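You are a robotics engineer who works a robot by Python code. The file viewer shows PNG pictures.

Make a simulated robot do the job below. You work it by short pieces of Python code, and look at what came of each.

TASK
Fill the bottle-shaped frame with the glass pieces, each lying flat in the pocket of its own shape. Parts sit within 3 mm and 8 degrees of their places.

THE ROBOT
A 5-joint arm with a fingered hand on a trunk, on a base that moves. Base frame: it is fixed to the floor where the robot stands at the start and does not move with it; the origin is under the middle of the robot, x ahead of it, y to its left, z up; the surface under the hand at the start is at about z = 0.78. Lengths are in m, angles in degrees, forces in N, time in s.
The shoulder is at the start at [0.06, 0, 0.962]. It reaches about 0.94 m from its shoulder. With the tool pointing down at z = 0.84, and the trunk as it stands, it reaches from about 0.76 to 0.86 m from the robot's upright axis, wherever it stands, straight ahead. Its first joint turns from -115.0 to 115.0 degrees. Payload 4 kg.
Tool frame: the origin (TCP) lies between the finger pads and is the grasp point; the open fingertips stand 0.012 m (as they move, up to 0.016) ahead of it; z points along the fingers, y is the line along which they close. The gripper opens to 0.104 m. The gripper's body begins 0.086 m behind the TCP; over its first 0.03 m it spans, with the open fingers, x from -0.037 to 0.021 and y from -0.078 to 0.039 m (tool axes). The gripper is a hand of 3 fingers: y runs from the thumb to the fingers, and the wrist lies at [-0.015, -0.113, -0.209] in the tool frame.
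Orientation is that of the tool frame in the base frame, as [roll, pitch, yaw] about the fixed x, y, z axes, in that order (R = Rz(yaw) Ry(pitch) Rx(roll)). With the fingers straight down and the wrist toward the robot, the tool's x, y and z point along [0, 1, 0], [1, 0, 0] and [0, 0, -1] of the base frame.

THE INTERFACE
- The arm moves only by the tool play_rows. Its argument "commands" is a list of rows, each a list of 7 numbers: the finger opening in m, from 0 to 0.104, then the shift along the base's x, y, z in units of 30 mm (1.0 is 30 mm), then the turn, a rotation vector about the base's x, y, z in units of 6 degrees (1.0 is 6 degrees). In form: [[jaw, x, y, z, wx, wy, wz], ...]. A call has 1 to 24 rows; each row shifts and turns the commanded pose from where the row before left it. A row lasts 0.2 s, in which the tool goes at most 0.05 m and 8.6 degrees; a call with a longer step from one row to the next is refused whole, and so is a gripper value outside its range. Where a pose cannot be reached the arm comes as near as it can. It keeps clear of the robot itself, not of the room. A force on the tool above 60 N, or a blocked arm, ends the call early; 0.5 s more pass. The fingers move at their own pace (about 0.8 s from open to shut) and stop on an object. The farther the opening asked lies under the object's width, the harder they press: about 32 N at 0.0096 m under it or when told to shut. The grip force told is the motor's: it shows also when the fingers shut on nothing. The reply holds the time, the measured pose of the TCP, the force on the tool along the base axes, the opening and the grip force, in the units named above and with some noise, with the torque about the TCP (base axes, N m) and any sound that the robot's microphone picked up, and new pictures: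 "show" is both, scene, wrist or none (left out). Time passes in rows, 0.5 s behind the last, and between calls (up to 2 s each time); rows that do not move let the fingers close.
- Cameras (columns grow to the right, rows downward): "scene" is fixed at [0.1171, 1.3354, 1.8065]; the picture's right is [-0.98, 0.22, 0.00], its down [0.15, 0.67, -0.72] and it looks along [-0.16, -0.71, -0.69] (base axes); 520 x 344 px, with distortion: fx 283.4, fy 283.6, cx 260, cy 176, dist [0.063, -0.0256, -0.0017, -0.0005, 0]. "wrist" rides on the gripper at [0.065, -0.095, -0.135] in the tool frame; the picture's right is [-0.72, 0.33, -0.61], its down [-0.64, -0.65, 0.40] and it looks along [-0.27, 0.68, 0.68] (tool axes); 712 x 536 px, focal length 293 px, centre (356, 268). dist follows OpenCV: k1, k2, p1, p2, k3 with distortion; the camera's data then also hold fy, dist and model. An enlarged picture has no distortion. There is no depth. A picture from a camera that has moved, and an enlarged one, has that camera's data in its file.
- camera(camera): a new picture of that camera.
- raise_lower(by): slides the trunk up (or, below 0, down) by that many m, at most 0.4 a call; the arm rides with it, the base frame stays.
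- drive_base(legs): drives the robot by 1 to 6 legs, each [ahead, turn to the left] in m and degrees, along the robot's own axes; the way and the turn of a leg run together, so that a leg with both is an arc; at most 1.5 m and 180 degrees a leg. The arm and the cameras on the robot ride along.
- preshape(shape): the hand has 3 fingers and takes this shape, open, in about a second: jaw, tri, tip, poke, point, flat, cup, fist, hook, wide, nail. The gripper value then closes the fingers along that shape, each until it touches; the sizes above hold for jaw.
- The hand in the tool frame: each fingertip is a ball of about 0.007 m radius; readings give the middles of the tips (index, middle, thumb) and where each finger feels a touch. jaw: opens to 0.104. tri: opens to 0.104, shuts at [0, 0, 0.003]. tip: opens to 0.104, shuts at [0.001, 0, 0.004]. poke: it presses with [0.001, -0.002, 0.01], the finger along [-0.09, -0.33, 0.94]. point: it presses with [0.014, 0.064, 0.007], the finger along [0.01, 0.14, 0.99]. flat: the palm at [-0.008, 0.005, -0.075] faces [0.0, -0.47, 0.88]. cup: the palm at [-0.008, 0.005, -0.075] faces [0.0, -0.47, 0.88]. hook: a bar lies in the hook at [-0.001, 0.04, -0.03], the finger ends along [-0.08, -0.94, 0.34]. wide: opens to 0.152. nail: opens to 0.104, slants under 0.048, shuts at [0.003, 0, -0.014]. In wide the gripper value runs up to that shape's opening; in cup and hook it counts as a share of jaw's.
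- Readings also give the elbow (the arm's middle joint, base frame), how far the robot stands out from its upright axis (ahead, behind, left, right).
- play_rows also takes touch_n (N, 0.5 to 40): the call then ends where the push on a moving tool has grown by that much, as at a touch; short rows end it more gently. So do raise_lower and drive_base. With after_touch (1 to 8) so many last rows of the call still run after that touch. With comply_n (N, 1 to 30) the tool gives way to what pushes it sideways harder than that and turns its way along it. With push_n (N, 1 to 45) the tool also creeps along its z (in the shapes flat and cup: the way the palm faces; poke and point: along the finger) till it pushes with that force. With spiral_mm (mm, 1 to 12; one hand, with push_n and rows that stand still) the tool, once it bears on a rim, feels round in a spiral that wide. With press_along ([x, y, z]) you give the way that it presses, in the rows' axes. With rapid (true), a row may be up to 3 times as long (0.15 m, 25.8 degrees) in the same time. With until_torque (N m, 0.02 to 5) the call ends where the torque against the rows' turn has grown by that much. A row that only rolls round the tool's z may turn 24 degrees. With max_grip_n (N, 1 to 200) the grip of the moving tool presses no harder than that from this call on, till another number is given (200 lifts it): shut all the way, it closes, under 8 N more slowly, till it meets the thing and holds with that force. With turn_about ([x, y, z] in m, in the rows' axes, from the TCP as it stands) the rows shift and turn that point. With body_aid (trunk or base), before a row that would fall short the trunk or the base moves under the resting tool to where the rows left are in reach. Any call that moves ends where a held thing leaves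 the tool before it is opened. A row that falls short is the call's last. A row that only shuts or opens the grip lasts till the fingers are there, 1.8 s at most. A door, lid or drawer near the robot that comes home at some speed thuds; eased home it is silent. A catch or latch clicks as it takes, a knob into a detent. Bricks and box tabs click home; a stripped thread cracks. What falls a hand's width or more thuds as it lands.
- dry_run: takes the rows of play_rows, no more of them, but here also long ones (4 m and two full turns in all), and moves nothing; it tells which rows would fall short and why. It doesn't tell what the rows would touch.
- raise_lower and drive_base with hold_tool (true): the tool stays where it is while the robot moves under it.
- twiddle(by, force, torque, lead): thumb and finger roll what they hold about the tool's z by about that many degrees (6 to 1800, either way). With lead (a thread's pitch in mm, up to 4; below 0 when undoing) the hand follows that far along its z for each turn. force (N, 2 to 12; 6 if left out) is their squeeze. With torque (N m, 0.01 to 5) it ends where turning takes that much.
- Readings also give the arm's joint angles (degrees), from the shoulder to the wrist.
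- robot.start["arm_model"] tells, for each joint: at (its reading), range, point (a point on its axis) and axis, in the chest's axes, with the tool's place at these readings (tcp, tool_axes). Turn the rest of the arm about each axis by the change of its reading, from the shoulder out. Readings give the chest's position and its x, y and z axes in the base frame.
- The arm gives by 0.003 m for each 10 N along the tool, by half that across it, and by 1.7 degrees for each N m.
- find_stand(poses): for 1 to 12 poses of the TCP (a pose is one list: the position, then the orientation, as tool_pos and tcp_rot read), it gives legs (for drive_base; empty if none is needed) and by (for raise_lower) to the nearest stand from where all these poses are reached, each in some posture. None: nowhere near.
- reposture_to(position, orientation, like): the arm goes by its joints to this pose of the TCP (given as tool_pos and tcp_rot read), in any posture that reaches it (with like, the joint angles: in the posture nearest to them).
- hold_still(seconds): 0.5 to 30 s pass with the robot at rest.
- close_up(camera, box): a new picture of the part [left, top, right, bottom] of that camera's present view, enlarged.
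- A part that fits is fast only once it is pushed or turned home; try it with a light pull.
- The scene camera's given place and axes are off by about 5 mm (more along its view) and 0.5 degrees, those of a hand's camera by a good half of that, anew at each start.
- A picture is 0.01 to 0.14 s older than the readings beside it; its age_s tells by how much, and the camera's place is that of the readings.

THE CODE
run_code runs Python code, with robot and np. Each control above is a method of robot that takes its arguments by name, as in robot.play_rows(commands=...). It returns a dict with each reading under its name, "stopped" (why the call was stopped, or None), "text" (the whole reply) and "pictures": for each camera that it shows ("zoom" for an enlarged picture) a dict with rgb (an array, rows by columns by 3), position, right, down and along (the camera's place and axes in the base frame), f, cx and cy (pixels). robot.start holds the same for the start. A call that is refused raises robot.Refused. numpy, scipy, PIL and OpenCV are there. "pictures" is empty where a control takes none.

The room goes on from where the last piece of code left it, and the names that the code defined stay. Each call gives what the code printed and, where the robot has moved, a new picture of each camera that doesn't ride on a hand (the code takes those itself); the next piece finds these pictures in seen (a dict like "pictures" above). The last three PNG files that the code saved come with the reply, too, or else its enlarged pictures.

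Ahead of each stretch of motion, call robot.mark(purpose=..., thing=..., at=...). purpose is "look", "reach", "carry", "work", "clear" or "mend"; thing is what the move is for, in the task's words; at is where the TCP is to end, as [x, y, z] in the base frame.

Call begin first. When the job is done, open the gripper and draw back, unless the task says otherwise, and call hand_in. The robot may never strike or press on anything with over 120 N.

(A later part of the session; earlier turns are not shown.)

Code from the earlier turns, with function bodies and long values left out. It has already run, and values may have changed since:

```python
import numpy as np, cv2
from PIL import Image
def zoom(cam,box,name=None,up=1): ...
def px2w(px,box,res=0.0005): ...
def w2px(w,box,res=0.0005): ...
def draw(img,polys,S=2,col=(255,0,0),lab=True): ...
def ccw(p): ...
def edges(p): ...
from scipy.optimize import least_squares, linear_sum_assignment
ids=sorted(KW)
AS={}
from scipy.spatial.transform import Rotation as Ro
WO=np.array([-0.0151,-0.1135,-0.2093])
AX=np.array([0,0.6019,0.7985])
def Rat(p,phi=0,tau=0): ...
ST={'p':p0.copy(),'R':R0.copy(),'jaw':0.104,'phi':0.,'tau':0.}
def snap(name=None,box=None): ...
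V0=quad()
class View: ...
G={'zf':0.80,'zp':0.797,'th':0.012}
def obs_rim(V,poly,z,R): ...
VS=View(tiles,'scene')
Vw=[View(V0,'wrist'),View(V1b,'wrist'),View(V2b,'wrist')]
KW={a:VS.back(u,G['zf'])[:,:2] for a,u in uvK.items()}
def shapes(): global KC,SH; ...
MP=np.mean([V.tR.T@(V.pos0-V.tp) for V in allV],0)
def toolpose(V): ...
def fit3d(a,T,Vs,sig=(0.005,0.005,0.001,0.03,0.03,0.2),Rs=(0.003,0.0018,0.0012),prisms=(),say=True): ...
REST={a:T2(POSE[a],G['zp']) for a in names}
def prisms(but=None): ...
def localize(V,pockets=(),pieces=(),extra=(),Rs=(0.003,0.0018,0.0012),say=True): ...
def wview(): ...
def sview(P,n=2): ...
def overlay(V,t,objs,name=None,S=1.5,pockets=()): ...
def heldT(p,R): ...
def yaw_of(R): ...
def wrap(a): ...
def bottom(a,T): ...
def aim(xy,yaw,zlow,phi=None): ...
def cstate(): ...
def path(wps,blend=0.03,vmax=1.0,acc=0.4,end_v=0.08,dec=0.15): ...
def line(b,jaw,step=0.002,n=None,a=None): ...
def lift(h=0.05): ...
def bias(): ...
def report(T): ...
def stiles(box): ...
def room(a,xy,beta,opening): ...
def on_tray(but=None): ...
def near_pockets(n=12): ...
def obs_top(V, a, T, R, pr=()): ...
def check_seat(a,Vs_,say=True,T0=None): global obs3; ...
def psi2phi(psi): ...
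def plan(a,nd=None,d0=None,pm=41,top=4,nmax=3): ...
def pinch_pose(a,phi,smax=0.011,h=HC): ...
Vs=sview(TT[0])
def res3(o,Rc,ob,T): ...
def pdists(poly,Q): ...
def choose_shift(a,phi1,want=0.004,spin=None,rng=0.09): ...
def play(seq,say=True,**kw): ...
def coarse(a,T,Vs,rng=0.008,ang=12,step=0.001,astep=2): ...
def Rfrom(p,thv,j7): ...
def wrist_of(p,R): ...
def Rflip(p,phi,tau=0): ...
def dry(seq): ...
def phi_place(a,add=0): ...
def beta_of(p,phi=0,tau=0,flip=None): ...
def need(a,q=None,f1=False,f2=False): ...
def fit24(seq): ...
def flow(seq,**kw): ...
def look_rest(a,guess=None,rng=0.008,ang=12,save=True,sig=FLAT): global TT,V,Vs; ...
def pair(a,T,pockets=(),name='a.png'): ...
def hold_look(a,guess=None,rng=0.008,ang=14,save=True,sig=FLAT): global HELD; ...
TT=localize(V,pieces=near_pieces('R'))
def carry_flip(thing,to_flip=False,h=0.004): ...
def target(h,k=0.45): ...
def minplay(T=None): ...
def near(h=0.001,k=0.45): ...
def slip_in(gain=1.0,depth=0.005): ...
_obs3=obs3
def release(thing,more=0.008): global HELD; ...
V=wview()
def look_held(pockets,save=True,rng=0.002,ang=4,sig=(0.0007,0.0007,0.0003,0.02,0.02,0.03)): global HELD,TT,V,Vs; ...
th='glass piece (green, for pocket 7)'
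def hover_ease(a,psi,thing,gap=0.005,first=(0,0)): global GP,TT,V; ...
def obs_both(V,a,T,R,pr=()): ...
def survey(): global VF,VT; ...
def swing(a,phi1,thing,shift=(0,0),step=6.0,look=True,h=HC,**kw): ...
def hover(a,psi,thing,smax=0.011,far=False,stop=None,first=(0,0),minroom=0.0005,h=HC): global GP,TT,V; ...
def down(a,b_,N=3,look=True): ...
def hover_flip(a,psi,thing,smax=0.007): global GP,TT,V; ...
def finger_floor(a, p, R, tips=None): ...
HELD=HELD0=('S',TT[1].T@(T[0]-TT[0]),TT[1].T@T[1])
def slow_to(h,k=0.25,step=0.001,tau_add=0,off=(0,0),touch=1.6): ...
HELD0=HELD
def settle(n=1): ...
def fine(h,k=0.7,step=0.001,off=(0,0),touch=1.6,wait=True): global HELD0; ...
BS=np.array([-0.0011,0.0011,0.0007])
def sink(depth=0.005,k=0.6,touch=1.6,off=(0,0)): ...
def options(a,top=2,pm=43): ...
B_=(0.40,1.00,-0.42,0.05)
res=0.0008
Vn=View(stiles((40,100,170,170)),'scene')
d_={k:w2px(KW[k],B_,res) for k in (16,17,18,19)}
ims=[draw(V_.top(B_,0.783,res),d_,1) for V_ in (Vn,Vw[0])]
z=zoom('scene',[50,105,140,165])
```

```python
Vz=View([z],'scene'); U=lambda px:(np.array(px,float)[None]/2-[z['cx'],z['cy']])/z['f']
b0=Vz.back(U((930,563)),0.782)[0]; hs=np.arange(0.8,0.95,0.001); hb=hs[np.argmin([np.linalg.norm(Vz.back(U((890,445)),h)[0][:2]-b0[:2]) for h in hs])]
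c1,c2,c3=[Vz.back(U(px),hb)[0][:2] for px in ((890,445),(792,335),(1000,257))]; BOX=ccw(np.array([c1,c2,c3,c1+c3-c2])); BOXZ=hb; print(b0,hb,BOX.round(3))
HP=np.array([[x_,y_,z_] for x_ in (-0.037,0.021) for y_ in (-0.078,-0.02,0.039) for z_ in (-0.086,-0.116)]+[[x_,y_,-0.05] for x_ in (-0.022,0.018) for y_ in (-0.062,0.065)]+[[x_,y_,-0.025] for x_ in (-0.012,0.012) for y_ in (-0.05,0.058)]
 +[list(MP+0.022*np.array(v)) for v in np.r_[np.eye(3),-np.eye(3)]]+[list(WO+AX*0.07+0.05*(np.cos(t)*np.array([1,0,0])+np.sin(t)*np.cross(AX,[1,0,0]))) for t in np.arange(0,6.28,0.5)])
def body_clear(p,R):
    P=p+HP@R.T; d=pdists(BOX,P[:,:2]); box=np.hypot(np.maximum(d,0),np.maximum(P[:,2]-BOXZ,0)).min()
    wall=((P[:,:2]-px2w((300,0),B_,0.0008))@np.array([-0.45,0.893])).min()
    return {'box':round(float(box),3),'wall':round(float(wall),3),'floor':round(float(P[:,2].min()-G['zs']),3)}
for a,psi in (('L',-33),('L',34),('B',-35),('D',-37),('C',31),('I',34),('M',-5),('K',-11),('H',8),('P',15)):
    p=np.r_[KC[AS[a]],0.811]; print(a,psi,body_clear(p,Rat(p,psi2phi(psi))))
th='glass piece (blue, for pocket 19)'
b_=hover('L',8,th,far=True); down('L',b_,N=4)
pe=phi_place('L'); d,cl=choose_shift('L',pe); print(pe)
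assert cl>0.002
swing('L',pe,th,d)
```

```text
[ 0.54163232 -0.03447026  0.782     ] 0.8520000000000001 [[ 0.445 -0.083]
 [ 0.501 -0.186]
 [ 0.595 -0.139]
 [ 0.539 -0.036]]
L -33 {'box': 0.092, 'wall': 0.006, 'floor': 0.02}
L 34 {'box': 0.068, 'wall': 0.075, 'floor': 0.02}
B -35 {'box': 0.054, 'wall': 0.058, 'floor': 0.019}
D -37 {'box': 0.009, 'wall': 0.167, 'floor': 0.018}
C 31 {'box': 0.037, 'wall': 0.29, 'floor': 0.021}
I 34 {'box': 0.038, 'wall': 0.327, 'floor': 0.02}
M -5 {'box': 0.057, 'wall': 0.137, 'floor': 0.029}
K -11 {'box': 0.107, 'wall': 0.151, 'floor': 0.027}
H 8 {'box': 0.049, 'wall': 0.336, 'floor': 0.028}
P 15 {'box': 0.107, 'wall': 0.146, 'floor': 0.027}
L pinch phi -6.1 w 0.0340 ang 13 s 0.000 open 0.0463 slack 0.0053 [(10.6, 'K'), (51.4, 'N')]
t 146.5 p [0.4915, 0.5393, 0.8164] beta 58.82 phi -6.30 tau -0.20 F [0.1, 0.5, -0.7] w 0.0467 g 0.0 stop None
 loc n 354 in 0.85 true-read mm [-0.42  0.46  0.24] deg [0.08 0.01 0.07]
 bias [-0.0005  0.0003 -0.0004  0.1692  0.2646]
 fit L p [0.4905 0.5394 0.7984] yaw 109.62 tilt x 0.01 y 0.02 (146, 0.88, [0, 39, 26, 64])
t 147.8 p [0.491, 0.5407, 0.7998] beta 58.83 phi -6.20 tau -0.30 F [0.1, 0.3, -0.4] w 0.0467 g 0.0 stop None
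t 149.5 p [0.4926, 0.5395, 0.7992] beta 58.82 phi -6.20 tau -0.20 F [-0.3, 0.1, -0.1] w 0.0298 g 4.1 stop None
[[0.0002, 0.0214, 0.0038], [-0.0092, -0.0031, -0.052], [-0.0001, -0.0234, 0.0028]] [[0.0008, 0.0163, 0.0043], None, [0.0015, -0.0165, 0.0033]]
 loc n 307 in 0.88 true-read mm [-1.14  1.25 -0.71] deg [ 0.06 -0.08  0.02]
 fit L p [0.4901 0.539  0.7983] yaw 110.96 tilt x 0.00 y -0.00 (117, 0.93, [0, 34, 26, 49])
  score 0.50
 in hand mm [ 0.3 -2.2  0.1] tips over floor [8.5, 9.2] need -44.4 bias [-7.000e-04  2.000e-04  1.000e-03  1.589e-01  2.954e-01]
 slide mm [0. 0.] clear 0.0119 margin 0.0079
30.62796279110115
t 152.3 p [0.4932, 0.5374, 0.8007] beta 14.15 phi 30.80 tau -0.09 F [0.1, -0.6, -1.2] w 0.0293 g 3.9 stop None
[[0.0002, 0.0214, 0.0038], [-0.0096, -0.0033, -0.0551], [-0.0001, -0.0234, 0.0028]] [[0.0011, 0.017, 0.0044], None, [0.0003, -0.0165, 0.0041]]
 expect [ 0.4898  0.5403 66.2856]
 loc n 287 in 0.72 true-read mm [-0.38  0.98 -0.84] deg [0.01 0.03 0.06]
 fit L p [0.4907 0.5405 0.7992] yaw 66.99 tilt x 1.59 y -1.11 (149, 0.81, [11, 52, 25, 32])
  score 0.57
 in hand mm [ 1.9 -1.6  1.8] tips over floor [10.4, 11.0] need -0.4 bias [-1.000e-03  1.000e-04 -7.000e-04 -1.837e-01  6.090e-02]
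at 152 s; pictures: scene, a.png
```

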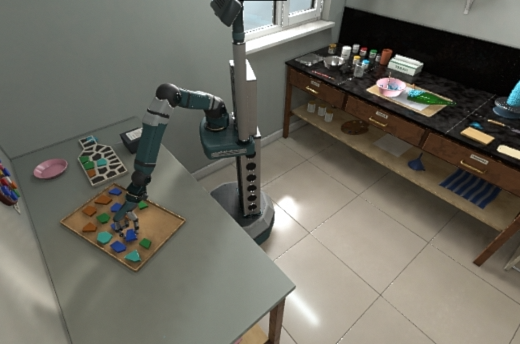

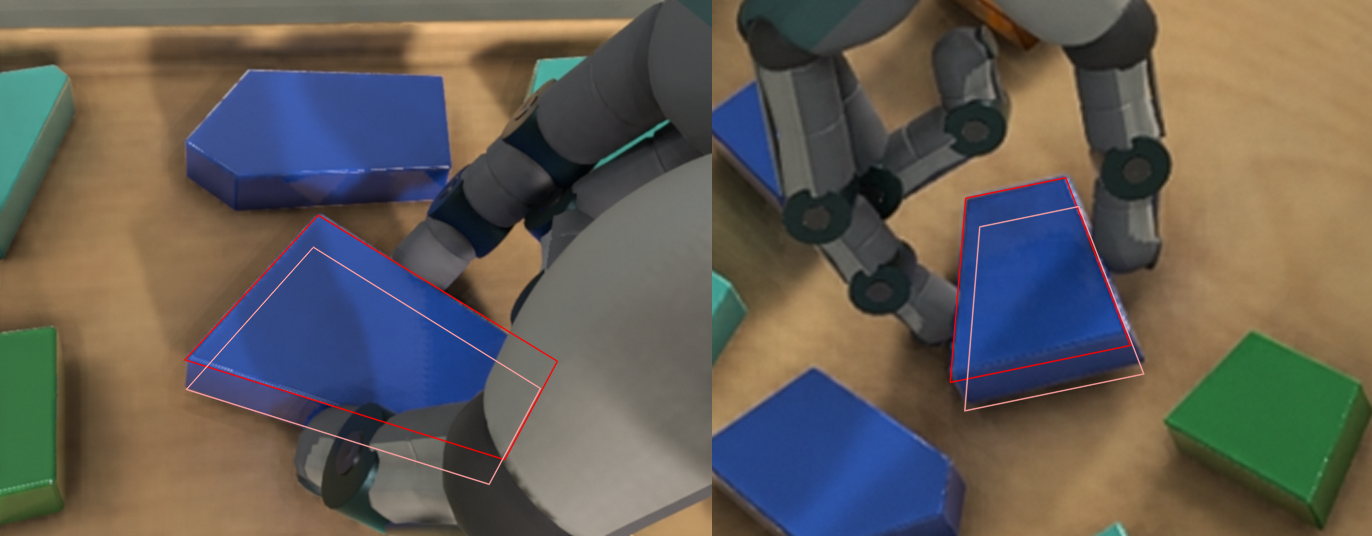

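```python
z=zoom('scene',[170,110,300,196]); Image.fromarray(cv2.resize(z['rgb'],None,fx=2,fy=2,interpolation=cv2.INTER_CUBIC)).save('a.png'); Vz=View([z],'scene')
e0=px2w((300,0),B_,0.0008); nt=np.array([-0.45,0.893]); im=cv2.resize(z['rgb'],None,fx=2,fy=2,interpolation=cv2.INTER_CUBIC)
for off,c in ((0,(255,0,0)),(-0.03,(255,255,0))):
    P=np.array([np.r_[e0+off*nt-s*np.array([0.893,0.45]),0] for s in (0.6,2.0)]); u=(np.array([z['cx'],z['cy']])+z['f']*Vz.uv(P))*2
    cv2.line(im,tuple(int(v) for v in u[0]),tuple(int(v) for v in u[1]),c,1)
Image.fromarray(im).save('a.png')
```

```text
at 152 s; pictures: a.png
```

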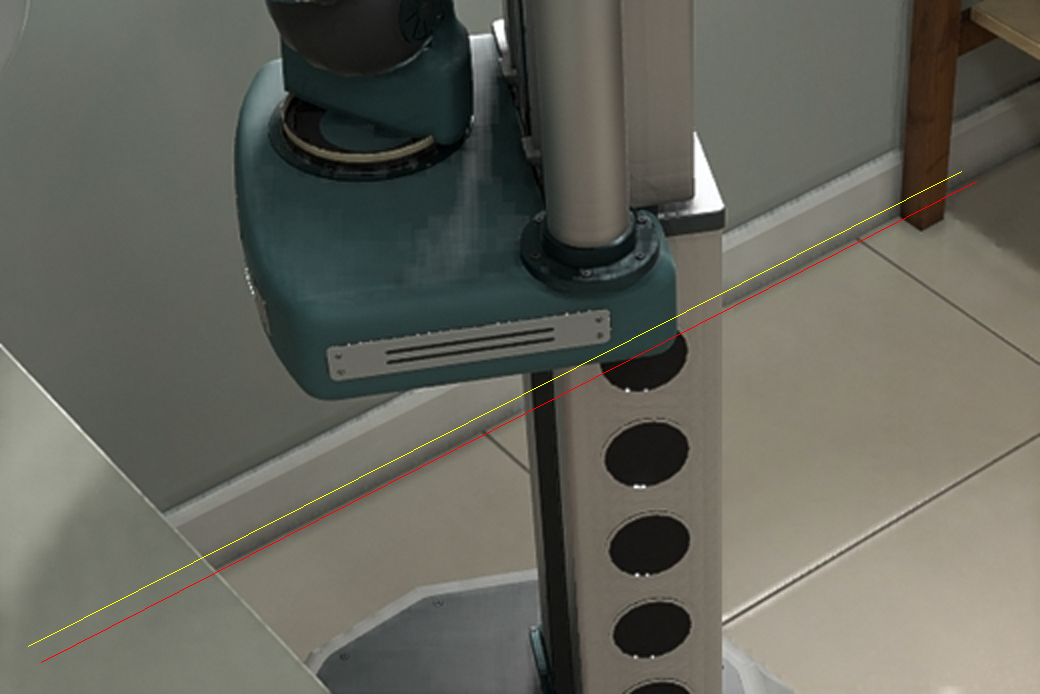

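```python
BIAS0=np.array([-0.0012,0.0012,0.0008,0,0.2])
def carry(thing,h=0.006,up=0.045):
    global HELD0
    a=HELD[0]; HELD0=HELD; x=aim(KC[AS[a]],0,G['zf']+h); R=Rat(x[:3],x[3],x[4]); print('at pocket phi %.1f tau %.1f tilt %.1f'%(x[3],x[4],np.degrees(np.arccos(heldT(x[:3],R)[1][2,2]))),body_clear(x[:3]-[0,0,h+0.002],R),finger_floor(a,x[:3]-[0,0,h],R))
    x=x+BIAS0; robot.mark(purpose='carry',thing=thing,at=[float(x[0]),float(x[1]),float(x[2]-h-0.003)]); REST.pop(a,None)
    r=flow(path([lift(up),(x[0],x[1],x[2]+0.032,x[3],x[4],0),(*x,0)],blend=[0.025,0.025],end_v=0.05,dec=0.12))
    if r['stopped']: raise RuntimeError('stopped')
    settle(); T=look_held(near_pockets(),rng=0.003); print(' bias',bias().round(4)); return T
T=carry(th,h=0.008)
```

```text
at pocket phi 30.3 tau 1.4 tilt 0.8 {'box': 0.092, 'wall': 0.004, 'floor': 0.018} [(2.7, 'frame'), (2.4, 'frame')]
t 157.6 p [0.7971, -0.2055, 0.8217] beta -52.85 phi 30.21 tau 1.30 F [0.3, 0.7, -0.9] w 0.0289 g 4.6 stop None
 settled by [0.1 0.  0. ] [[0.0002, 0.0214, 0.0038], [-0.0082, -0.0029, -0.0548], [-0.002, -0.0229, 0.0035]] [[0.0004, 0.0168, 0.0046], None, [0.001, -0.0173, 0.0044]]
 loc n 126 in 0.72 true-read mm [ 1.43 -2.68 -0.14] deg [-0.02 -0.05  0.02]
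 fit L p [ 0.8    -0.2051  0.821 ] yaw -0.10 tilt x 0.87 y -2.09 (90, 0.8, [0, 18, 30, 24])
 since pick: mm [ 0.43 -0.03  0.21] deg [-0.4  1.5 -0.2] score 0.56
 err mm [ 0.77 -2.68] yaw -0.12 play [ 0.6 -1.8  1.3  3.5] bottom over rim [ 8.4  8.4 10.7 10.6]
 bias [-0.0014  0.0042 -0.0004  0.077   0.3516]
at 158 s; pictures: scene, a.png
```

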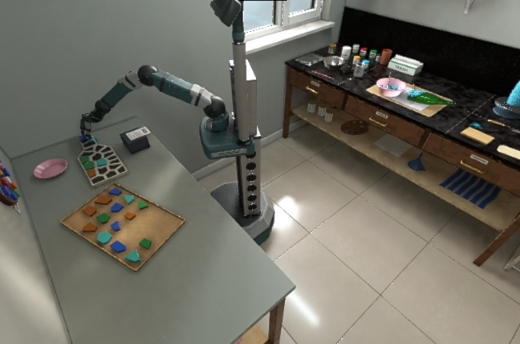

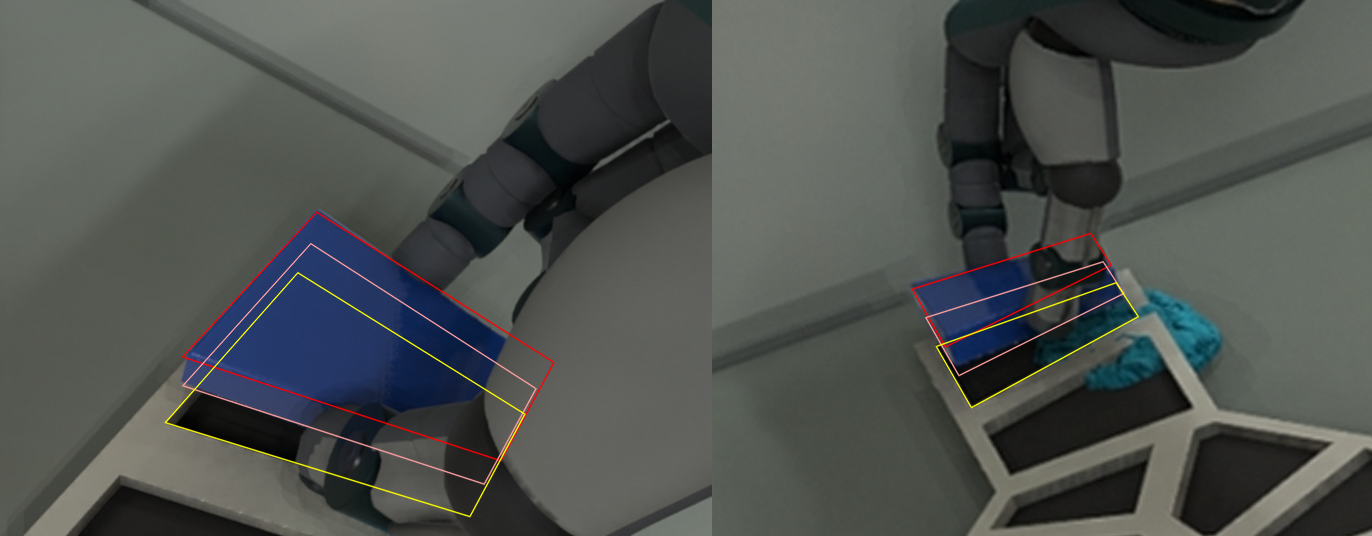

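```python
t=snap(box=[120,280,440,536]); overlay(V,t,[('L',T)],'a.png',2,ids[10:])
Image.fromarray(draw(VS.top((0.73,0.85,-0.25,-0.10),G['zf'],0.00015),{k:w2px(KW[k],(0.73,0.85,-0.25,-0.10),0.00015) for k in (16,17,18,19)},1)).save('b.png')
for k in near_pockets():
    i,uv=obs_rim(V,KW[k],G['zf'],0.002); t_,n,d,L=edges(KW[k]); e=((V.back(uv,G['zf'])[:,:2]*n[i]).sum(1)-d[i])*1000
    if len(i): print(k,[(j,int((i==j).sum()),round(float(np.median(e[i==j])),2)) for j in sorted(set(i.tolist()))])
```

```text
19 [(0, 1, -1.48), (1, 1, -1.57), (2, 3, -0.21), (3, 14, 0.12)]
18 [(0, 16, 0.18), (1, 20, -1.31), (2, 14, 0.19), (3, 26, 0.27)]
16 [(1, 19, 0.47), (2, 5, 0.15), (3, 9, 0.04)]
15 [(2, 6, 0.59), (3, 11, -0.03)]
at 158 s; pictures: a.png, b.png
```

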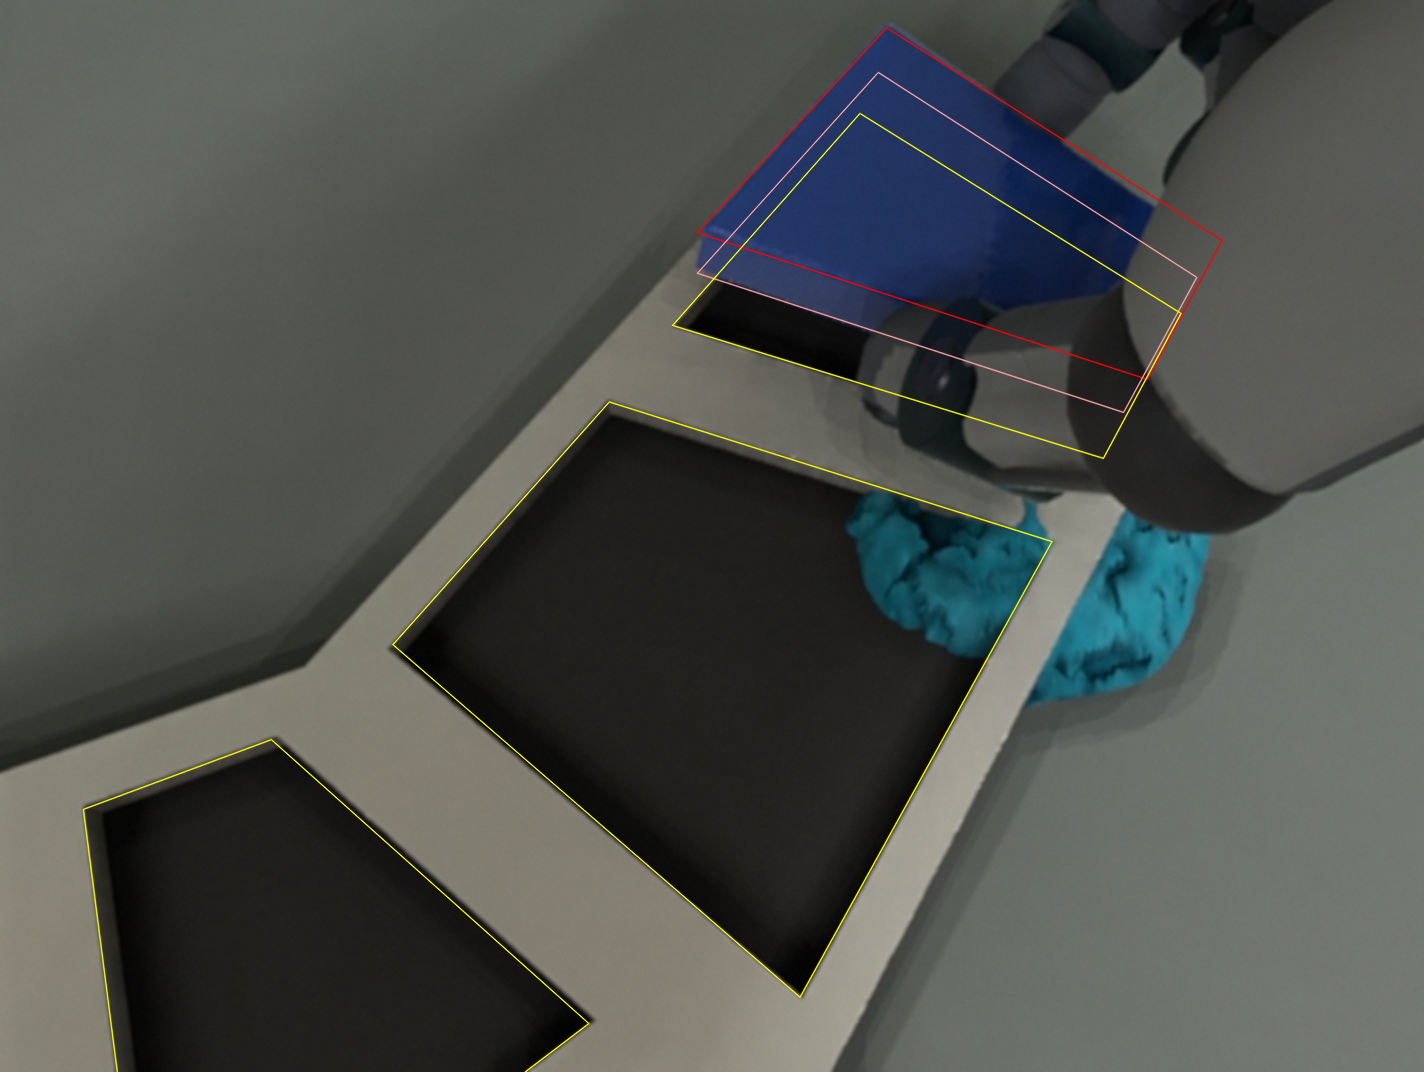

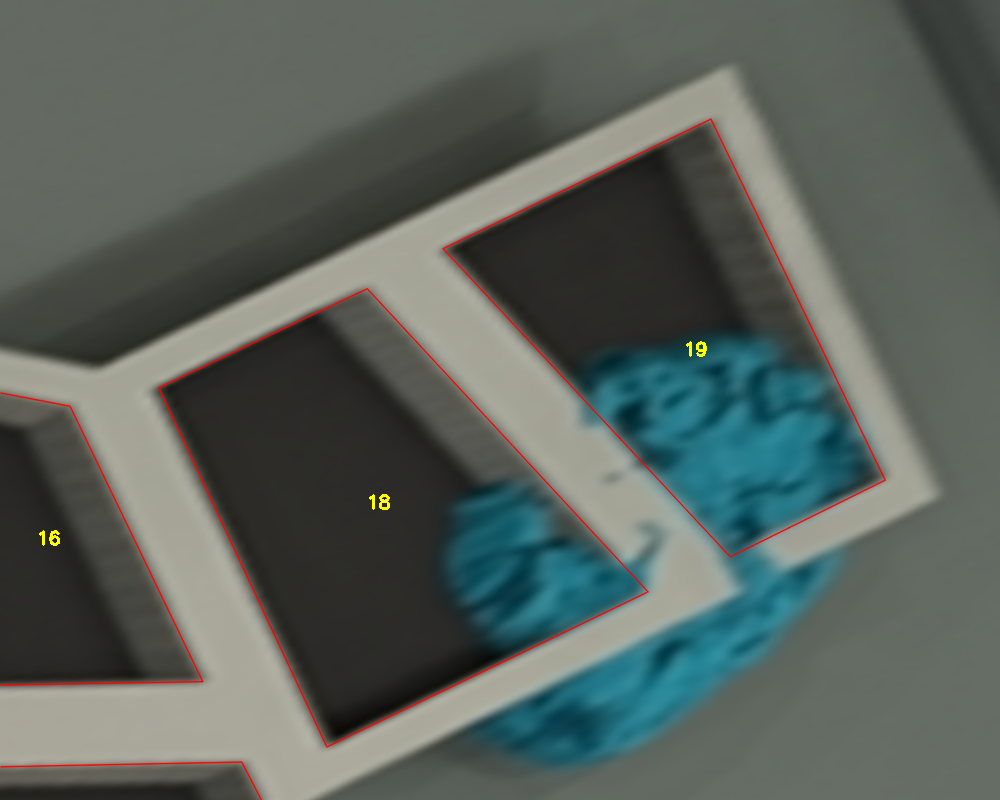

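```python
def slow_to(h,k=0.5,step=0.0012,off=(0,0),touch=1.6):
    a=HELD[0]; T=heldT(*TT); b=bias(); c0=cstate(); x=aim(KC[AS[a]]+off,0,G['zf']+h)
    if abs(yaw_of(T[1]))<0.7 and abs(x[4]-(c0[4]-b[4]))<1.6:
        cb=T[0]+T[1]@[0,0,-G['th']*0.75]; x=c0-b; x[:2]+=KC[AS[a]]+off-cb[:2]; x[2]+=G['zf']+h-bottom(a,T)[:,2].min()
    b[:2]=k*b[:2]+(1-k)*BS[:2]; c=x+b; m=c.copy(); m[2]=c[2]+max(0,min(0.004,c0[2]-c[2]-0.001))
    r=play(line(m,0,0.002,n=max(2,int(np.ceil(np.linalg.norm((m-c0)[:3])/0.002))))+line(c,0,step,a=m),touch_n=touch); settle()
    T=look_held(near_pockets()); print(' bias',bias().round(4),'fingers may sink',finger_floor(a,*TT)); return T
T=slow_to(0.0012,k=0.7)
```

```text
t 159.7 p [0.7974, -0.2027, 0.8141] beta -52.69 phi 30.31 tau 1.38 F [0.5, -0.3, -0.7] w 0.029 g 4.1 stop None
 settled by [0.  0.  0.2] [[0.0002, 0.0214, 0.0038], [-0.0082, -0.0029, -0.0548], [-0.0019, -0.0226, 0.0027]] [[-0.0007, 0.0174, 0.0039], None, [0.0003, -0.0166, 0.0042]]
 loc n 123 in 0.76 true-read mm [ 1.2  -3.19 -0.02] deg [-0.09 -0.14  0.01]
 fit L p [ 0.7997 -0.2026  0.8137] yaw -0.40 tilt x 1.73 y -3.62 (80, 0.76, [1, 28, 26, 6])
 since pick: mm [ 0.27 -0.31  0.16] deg [-0.8  3.1  0.1] score 0.59
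 err mm [ 0.67 -0.13] yaw -0.46 play [1.7 0.4 0.1 1.4] bottom over rim [0.1 0.1 4.2 4.2]
 bias [-2.000e-03  3.700e-03 -3.000e-04 -5.500e-02  3.792e-01] fingers may sink [(4.7, 'frame'), (3.3, 'frame')]
at 160 s; pictures: scene, a.png
```

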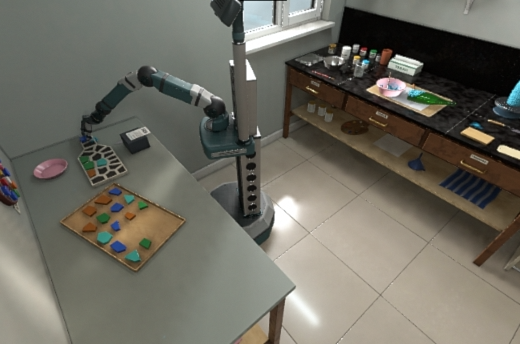

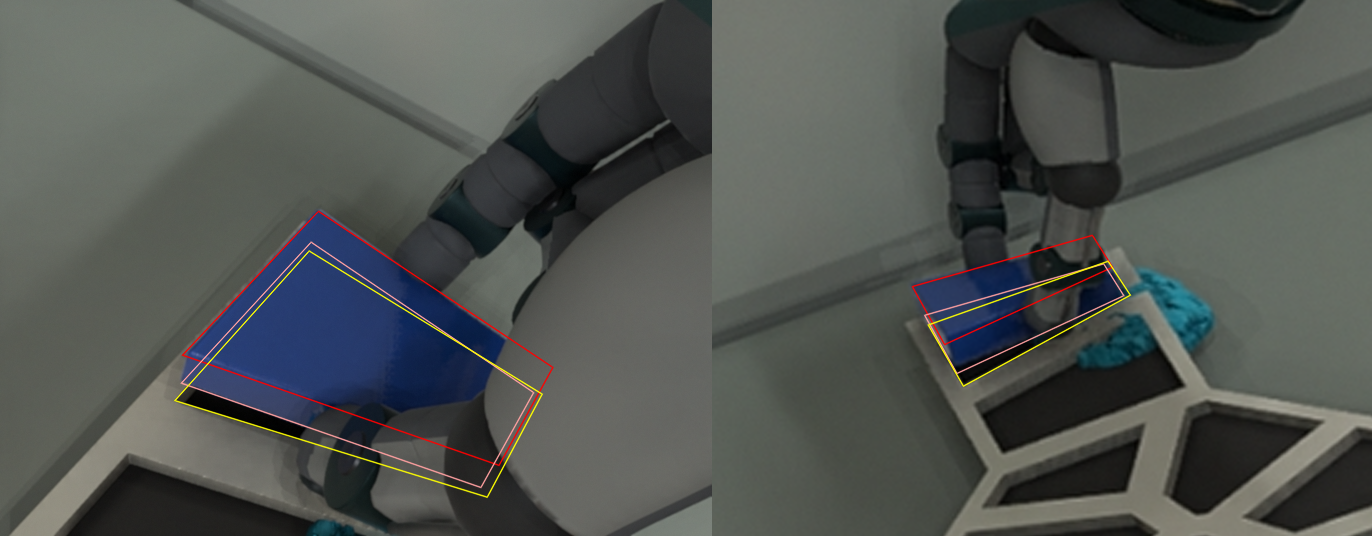

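```python
def look_held(pockets,save=True,rng=0.002,ang=4,sig=(0.0007,0.0007,0.0003,0.012,0.012,0.03)):
    global HELD,V,Vs,TT
    a=HELD[0]; V=wview(); Tg=heldT(*toolpose(V)); tp,tR=localize(V,pockets,(),extra=[(SH[a],Tg)]); Vs=sview(tp); TT=(tp,tR)
    T0=(tp+tR@HELD0[1],tR@HELD0[2]); T1,sc=coarse(a,T0,[V],rng,ang,0.0005,1)
    if np.linalg.norm(T1[0]-T0[0])>0.0013 or abs(wrap(yaw_of(T1[1])-yaw_of(T0[1])))>1.5: T0=T1; print(' (coarse moved)')
    T,info=fit3d(a,T0,[V,Vs],sig=sig,Rs=(0.0013,0.001),prisms=prisms(a))
    HELD=(a,tR.T@(T[0]-tp),tR.T@T[1])
    print(' since pick: mm',((HELD[1]-HELD0[1])*1000).round(2),'deg',np.degrees(Ro.from_matrix(HELD[2]@HELD0[2].T).as_rotvec()).round(1),'score %.2f'%sc)
    report(T)
    if save: pair(a,T,[AS[a]])
    return T
HELD=HELD0; report(heldT(*TT)); T=look_held(near_pockets())
T=sink(0.005,k=1.0)
```

```text
err mm [ 0.17 -0.78] yaw 0.08 play [0.8 0.2 1.1 1.6] bottom over rim [1.9 1.9 2.7 2.7]
 loc n 123 in 0.75 true-read mm [ 1.2 -3.2 -0. ] deg [-0.09 -0.14  0.01]
 (coarse moved)
 fit L p [ 0.7996 -0.2022  0.8138] yaw -2.59 tilt x 0.33 y -1.52 (102, 0.72, [0, 34, 14, 25])
 since pick: mm [ 0.48 -0.67  0.19] deg [-1.7  0.7  2.1] score 0.59
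 err mm [0.28 0.05] yaw -2.59 play [ 0.6 -0.3 -0.5 -0.1] bottom over rim [1.6 1.7 3.2 3. ]
t 162.6 p [0.7956, -0.2038, 0.8116] beta -52.69 phi 30.31 tau 1.38 F [0.3, -0.1, -0.1] w 0.0289 g 4.1 stop stopped in row 9: the force on the tool changed by as much as was asked; the commanded pose now lies on the row's line, as far along as the tool got
   aim now [ 0.7968 -0.2032  0.812 ]
[[-0.0003, 0.0174, 0.0059], None, [-0.0002, -0.0174, 0.0043]]
 settled by [0. 0. 0.] [[0.0002, 0.0214, 0.0038], [-0.0082, -0.0029, -0.0548], [0.0001, -0.0224, 0.0035]] [[-0.0014, 0.0177, 0.0067], None, [-0.0002, -0.017, 0.0044]]
 loc n 124 in 0.83 true-read mm [ 1.95 -2.27  0.1 ] deg [-0.05 -0.06 -0.04]
 (coarse moved)
 fit L p [ 0.7989 -0.2024  0.8111] yaw -2.43 tilt x 0.46 y -1.08 (86, 0.58, [0, 31, 14, 5])
 since pick: mm [ 0.65 -0.49  0.39] deg [-1.4  0.4  2. ] score 0.60
 err mm [-0.53 -0.09] yaw -2.43 play [-0.1  0.   0.4 -0.5] bottom over rim [-0.9 -0.9  0.3  0.3]
 bias [-0.0008  0.0029  0.0003 -0.0126  0.2963] fingers may sink [(2.0, 'frame'), (1.1, 'frame')]
at 163 s; pictures: scene, a.png
```

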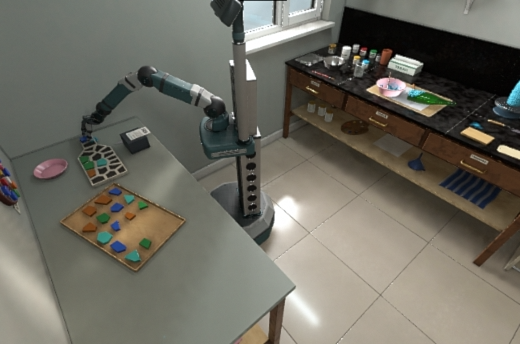

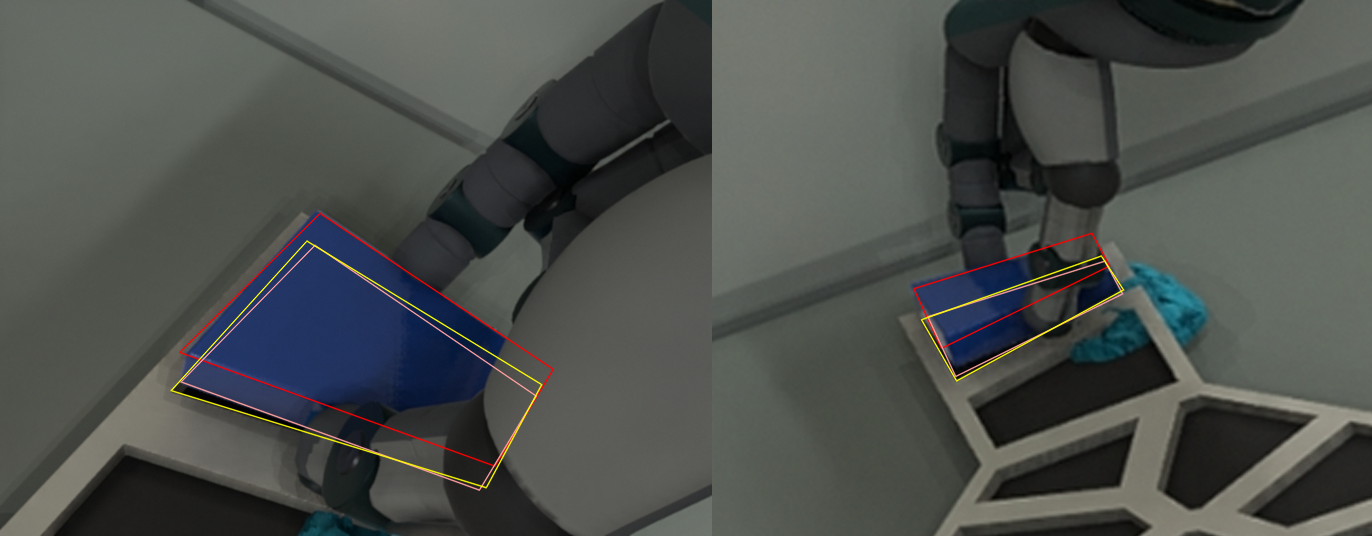

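```python
def raw_obs(V,a,T,R):
    out=[]
    for kind,f in ((0,_obs3),(1,obs_top)):
        ob=f(V,a,T,R,())
        if ob is None: continue
        uv,n,d,zz,i=ob; o,Rc=V.pose(); r=np.c_[uv,np.ones(len(uv))]@Rc.T@T[1]; oo=(o-T[0])@T[1]; Q=(oo+r*((zz-oo[2])/r[:,2])[:,None])[:,:2]
        near=((oo[:2]-Q)*n).sum(1)>0; k=np.ones(len(i),bool) if kind==0 else near
        out.append(np.c_[uv,n,d,zz,i,Q[:,0]*-n[:,1]+Q[:,1]*n[:,0],(Q*n).sum(1)-d][k])
    return np.vstack(out) if out else np.zeros((0,9))
def set_ref(V_,a,T):
    global REF
    A=raw_obs(V_,a,T,0.0012); keep=[]
    for i,z in set(map(tuple,A[:,[6,5]])):
        B=A[(A[:,6]==i)&(A[:,5]==z)]
        if len(B)<5: continue
        w=np.ones(len(B))
        for _ in range(5): co=np.polyfit(B[:,7],B[:,8],1,w=w); e=B[:,8]-np.polyval(co,B[:,7]); w=1/np.sqrt(1+(e/0.00015)**2)
        g=np.abs(e)<0.00025
        if g.sum()>=5 and abs(co[0])<0.04: keep.append((i,z,B[g,7].min()-0.001,B[g,7].max()+0.001,co))
    REF=keep; return [(int(k[0]),k[1],round((k[3]-k[2])*1000)) for k in keep]
def fit_diff(V_,a,T0,sig=(0.0008,0.0008,0.0002,0.02,0.02,0.03)):
    mk=lambda x:(T0[0]+x[:3],Ro.from_rotvec(x[3:]).as_matrix()@T0[1]); x=np.zeros(6); c=V_.pose(); sig=np.array(sig)
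    for R in (0.002,0.0012):
        T=mk(x); A=raw_obs(V_,a,T,R); B=[]; zb=bottom(a,T)[:,2]; ze=np.minimum(zb,np.roll(zb,-1)); inpk=np.linalg.norm(T[0][:2]-KC[AS[a]])<0.02
        for i,z,lo,hi,co in REF:
            if z<0 and inpk and ze[int(i)]<G['zf']+0.0005: continue
            b=A[(A[:,6]==i)&(A[:,5]==z)&(A[:,7]>lo)&(A[:,7]<hi)].copy(); b[:,4]+=np.polyval(co,b[:,7]); B.append(b)
        B=np.vstack(B); ob=(B[:,:2],B[:,2:4],B[:,4],B[:,5],B[:,6].astype(int)); rr=lambda x:res3(*c,ob,mk(x))
        for it in range(5):
            w=1/np.sqrt(1+(rr(x)/(0.0006 if it<2 else 0.0002))**2); x=least_squares(lambda x:np.r_[rr(x)*w/0.0005,x/sig],x,x_scale=np.r_[[1e-3]*3,[0.03]*3],max_nfev=5).x
    e0=rr(np.zeros(6)); e=rr(x)
    print(' edges (no., z, n, mm since pick):',[(int(i),z,int(m.sum()),round(float(np.median(e0[m]))*1000,2)) for i,z,*_ in REF for m in [(B[:,6]==i)&(B[:,5]==z)] if m.any()],'in %.2f'%np.mean(np.abs(e)<0.0003))
    return mk(x)
def look_held(pockets,save=True,**kw):
    global HELD,V,Vs,TT
    a=HELD[0]; V=wview(); Tg=heldT(*toolpose(V)); tp,tR=localize(V,pockets,(),extra=[(SH[a],Tg)]); Vs=sview(tp); TT=(tp,tR)
    T=fit_diff(V,a,(tp+tR@HELD0[1],tR@HELD0[2])); HELD=(a,tR.T@(T[0]-tp),tR.T@T[1])
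    print(' since pick: mm',((HELD[1]-HELD0[1])*1000).round(2),'deg',np.degrees(Ro.from_matrix(HELD[2]@HELD0[2].T).as_rotvec()).round(1))
    report(T)
    if save: pair(a,T,[AS[a]])
    return T
HELD=HELD0; report(heldT(*TT)); pair('L',heldT(*TT),[19])
```

```text
err mm [-0.89 -0.95] yaw 0.04 play [-0.2  0.5  2.2  1.1] bottom over rim [-0.7 -0.7  0.1  0.1]
at 163 s; pictures: a.png
```

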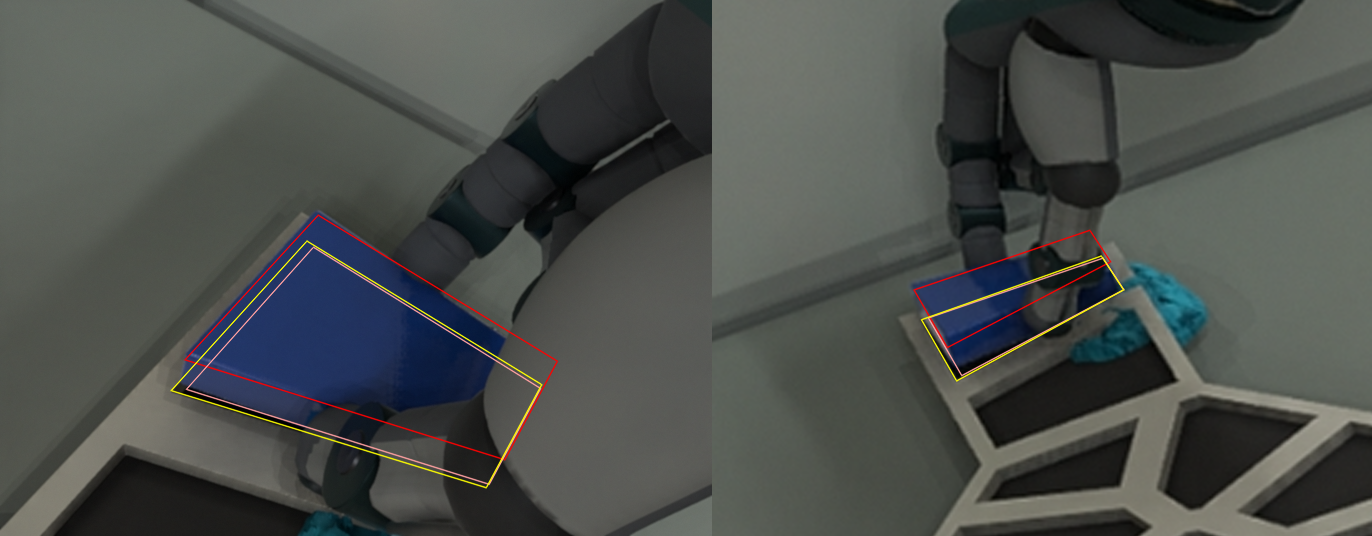

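```python
import os,glob
fs=sorted(glob.glob('*_zoom.png')+glob.glob('**/*_zoom.png'),key=lambda f:int(os.path.basename(f).split('_')[0])); print(len(fs),fs[-3:])
cand=[]
for f in fs[-90:]:
    im=np.array(Image.open(f).convert('RGB'))
    if im.shape==V.tiles[3]['rgb'].shape and np.abs(im[300:,560:].astype(float).mean(-1)/im[300:,560:].mean()-V.tiles[3]['rgb'][300:,560:].mean(-1)/V.tiles[3]['rgb'][300:,560:].mean()).mean()<0.2 and im[250:350,280:400,2].mean()>1.8*im[250:350,280:400,0].mean(): cand.append((f,im))
print([c[0] for c in cand])
Image.fromarray(np.hstack([cv2.resize(c[1],None,fx=0.3,fy=0.3) for c in cand])).save('a.png')
```

```text
529 ['pics/981_zoom.png', 'pics/982_zoom.png', 'pics/983_zoom.png']
['pics/892_zoom.png', 'pics/901_zoom.png', 'pics/909_zoom.png', 'pics/920_zoom.png', 'pics/931_zoom.png', 'pics/932_zoom.png', 'pics/939_zoom.png', 'pics/940_zoom.png', 'pics/980_zoom.png', 'pics/981_zoom.png']
at 163 s; pictures: none, as the robot has not moved
```

```python
ims=[cv2.putText(cv2.resize(c[1],None,fx=0.5,fy=0.5),c[0][5:8],(5,25),cv2.FONT_HERSHEY_SIMPLEX,0.8,(255,255,0),2) for c in cand]
Image.fromarray(np.vstack([np.hstack(ims[:5]),np.hstack(ims[5:10])])).save('cmp.png')
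```

```text
at 163 s; pictures: cmp.png
```

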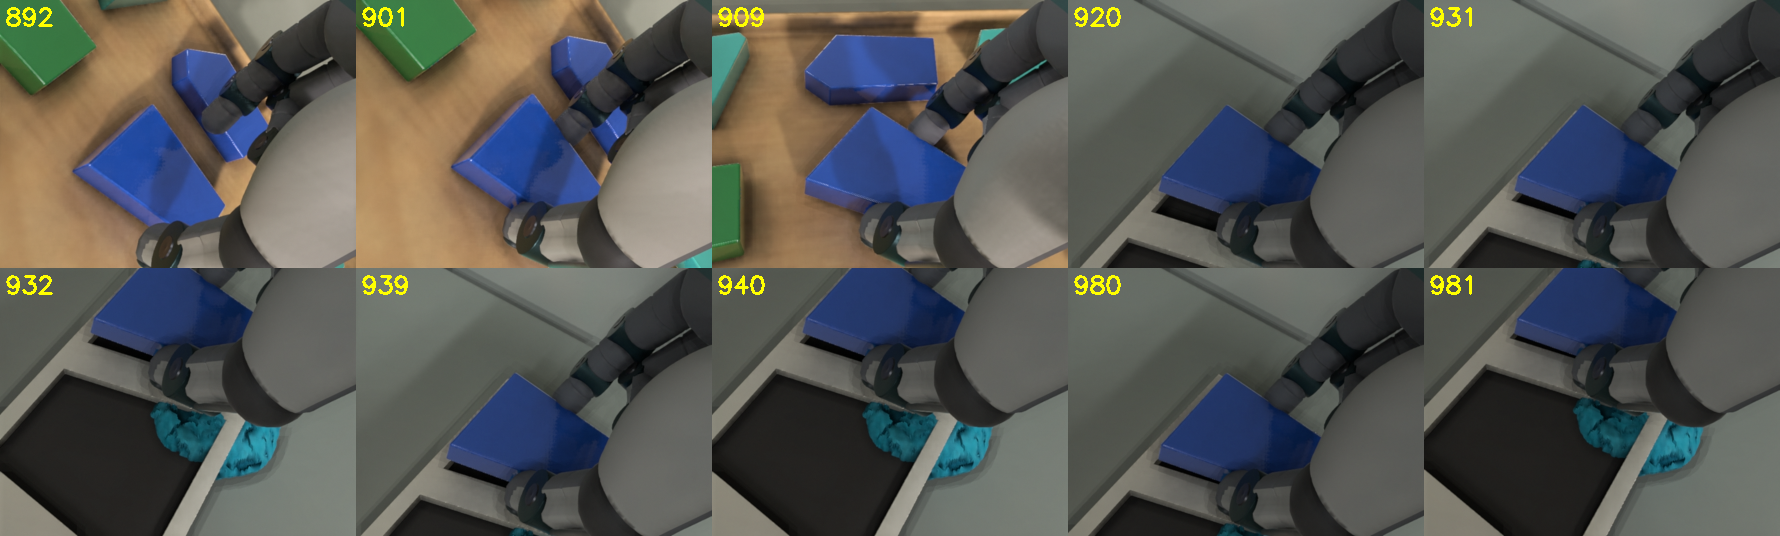

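```python
import inspect
import os,glob
fs=sorted(glob.glob('pics/*'),key=os.path.getmtime); print(len(fs),fs[-60:])
print(HELD,HELD0,cstate(),ST['r']['text'])
```

```text
1200 ['pics/098_scene.png', 'pics/889_zoom.json', 'pics/324_zoom.png', 'pics/279_zoom.png', 'pics/406_zoom.png', 'pics/980_zoom.json', 'pics/496_zoom.png', 'pics/617_zoom.png', 'pics/085_zoom.png', 'pics/319_zoom.json', 'pics/840_zoom.json', 'pics/298_zoom.png', 'pics/941_zoom.png', 'pics/499_zoom.png', 'pics/019_zoom.png', 'pics/841_zoom.png', 'pics/026_zoom.png', 'pics/872_zoom.json', 'pics/979_zoom.json', 'pics/387_zoom.png', 'pics/264_scene.png', 'pics/397_scene.json', 'pics/146_zoom.png', 'pics/005_zoom.json', 'pics/015_zoom.png', 'pics/881_zoom.png', 'pics/907_zoom.png', 'pics/600_zoom.png', 'pics/761_zoom.json', 'pics/601_zoom.png', 'pics/320_zoom.json', 'pics/445_zoom.json', 'pics/317_scene.png', 'pics/001_scene.json', 'pics/305_zoom.png', 'pics/523_zoom.json', 'pics/730_zoom.png', 'pics/394_zoom.png', 'pics/275_zoom.json', 'pics/724_zoom.png', 'pics/068_zoom.json', 'pics/729_scene.png', 'pics/980_zoom.png', 'pics/404_zoom.json', 'pics/443_scene.json', 'pics/911_zoom.json', 'pics/757_zoom.json', 'pics/509_zoom.json', 'pics/797_zoom.png', 'pics/506_zoom.json', 'pics/372_zoom.json', 'pics/824_zoom.json', 'pics/913_scene.png', 'pics/833_zoom.png', 'pics/432_zoom.png', 'pics/294_zoom.png', 'pics/723_zoom.png', 'pics/092_scene.json', 'pics/331_zoom.png', 'pics/031_zoom.png']
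('L', array([ 0.00186748, -0.00159103,  0.00183002]), array([[ 0.70020891,  0.51652971,  0.49285346],
       [ 0.60457632, -0.79616976, -0.02451924],
       [ 0.3797301 ,  0.31513612, -0.86976679]])) ('L', array([ 0.00186748, -0.00159103,  0.00183002]), array([[ 0.70020891,  0.51652971,  0.49285346],
       [ 0.60457632, -0.79616976, -0.02451924],
       [ 0.3797301 ,  0.31513612, -0.86976679]])) [ 0.79675    -0.2031875   0.812      30.31278962  1.60511823] time_s: 163.1
tool_pos: [0.7956, -0.2038, 0.8116]
tcp_rot: [-178.4, -30.3, 36.5]
force: [-0.6, 0.6, 0.7]
mean force: [0.11, 0.24, 0.41]
wrist_torque: [0.0, -0.02, 0.0]
width: 0.0289
grip_force: 4.5
shape: tip
fingertips: [[0.0002, 0.0214, 0.0038], [-0.0082, -0.0029, -0.0548], [0.0001, -0.0224, 0.0035]]
touch: [[-0.0014, 0.0177, 0.0067], -, [-0.0002, -0.017, 0.0044]]
joint angles: [18.2, 57.7, 0.0, 71.3, 0.0, 5.7, 45.2]
elbow: [0.351, -0.097, 1.1781]
trunk travel left (down, up): [-0.545, 0.445]
robot x, y, heading: [0.0024, -0.0015, -0.2]
stands out: [0.823, 0.286, 0.326, 0.326]
chest position: [-0.0006, -0.0003, 1.0332]
chest axes: [[1.0, 0.0, 0.0], [0.0, 1.0, -0.0001], [0.0, 0.0001, 1.0]]
at 163 s; pictures: none, as the robot has not moved
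```

```python
import copy,json
print(open('pics/909_zoom.json').read()[:600])
V=wview(); Tg=heldT(*toolpose(V)); tp,tR=localize(V,near_pockets(),(),extra=[(SH['L'],Tg)]); TT=(tp,tR)
Vp=copy.copy(V); Vp.tiles=[dict(t) for t in V.tiles]
for t,n in zip(Vp.tiles,range(906,911)):
    im=np.array(Image.open('pics/%d_zoom.png'%n).convert('RGB')); print(im.shape,t['rgb'].shape); t['rgb']=im
Vp.im=[t['rgb'].astype(np.float32) for t in Vp.tiles]
print(set_ref(Vp,'L',(tp+tR@HELD0[1],tR@HELD0[2])))
T=look_held(near_pockets()); print(bias())
Image.fromarray(np.hstack([Vp.tiles[3]['rgb'],V.tiles[3]['rgb']])).save('b.png')
```

```text
{"position": [0.4026, 0.5007, 0.9486], "right": [0.5446, -0.8233, 0.1601], "down": [-0.5473, -0.4935, -0.6759], "along": [0.6355, 0.2806, -0.7193], "f": 867.8, "cx": 418.2, "cy": 157.0, "age_s": 0.034}
 loc n 124 in 0.83 true-read mm [ 1.95 -2.28  0.11] deg [-0.05 -0.06 -0.04]
(536, 712, 3) (536, 712, 3)
(536, 712, 3) (536, 712, 3)
(536, 712, 3) (536, 712, 3)
(536, 712, 3) (536, 712, 3)
(536, 712, 3) (536, 712, 3)
[(1, np.float64(0.0), 47), (3, np.float64(-0.01195472007580531), 24), (2, np.float64(0.0), 40), (3, np.float64(0.0), 27)]
 loc n 124 in 0.83 true-read mm [ 1.95 -2.28  0.1 ] deg [-0.05 -0.06 -0.04]
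 edges (no., z, n, mm since pick): [(1, np.float64(0.0), 30, -0.27), (2, np.float64(0.0), 25, 0.9), (3, np.float64(0.0), 17, -1.21)] in 0.72
 since pick: mm [ 0.51 -0.07  0.33] deg [0.1 1.4 0.7]
 err mm [-0.32 -0.35] yaw -0.60 play [0.5 0.6 1.1 0.7] bottom over rim [-1.3 -1.6  0.5  1. ]
[-0.00080047  0.0028888   0.0002979  -0.01248506  0.2964141 ]
at 163 s; pictures: a.png, b.png
```

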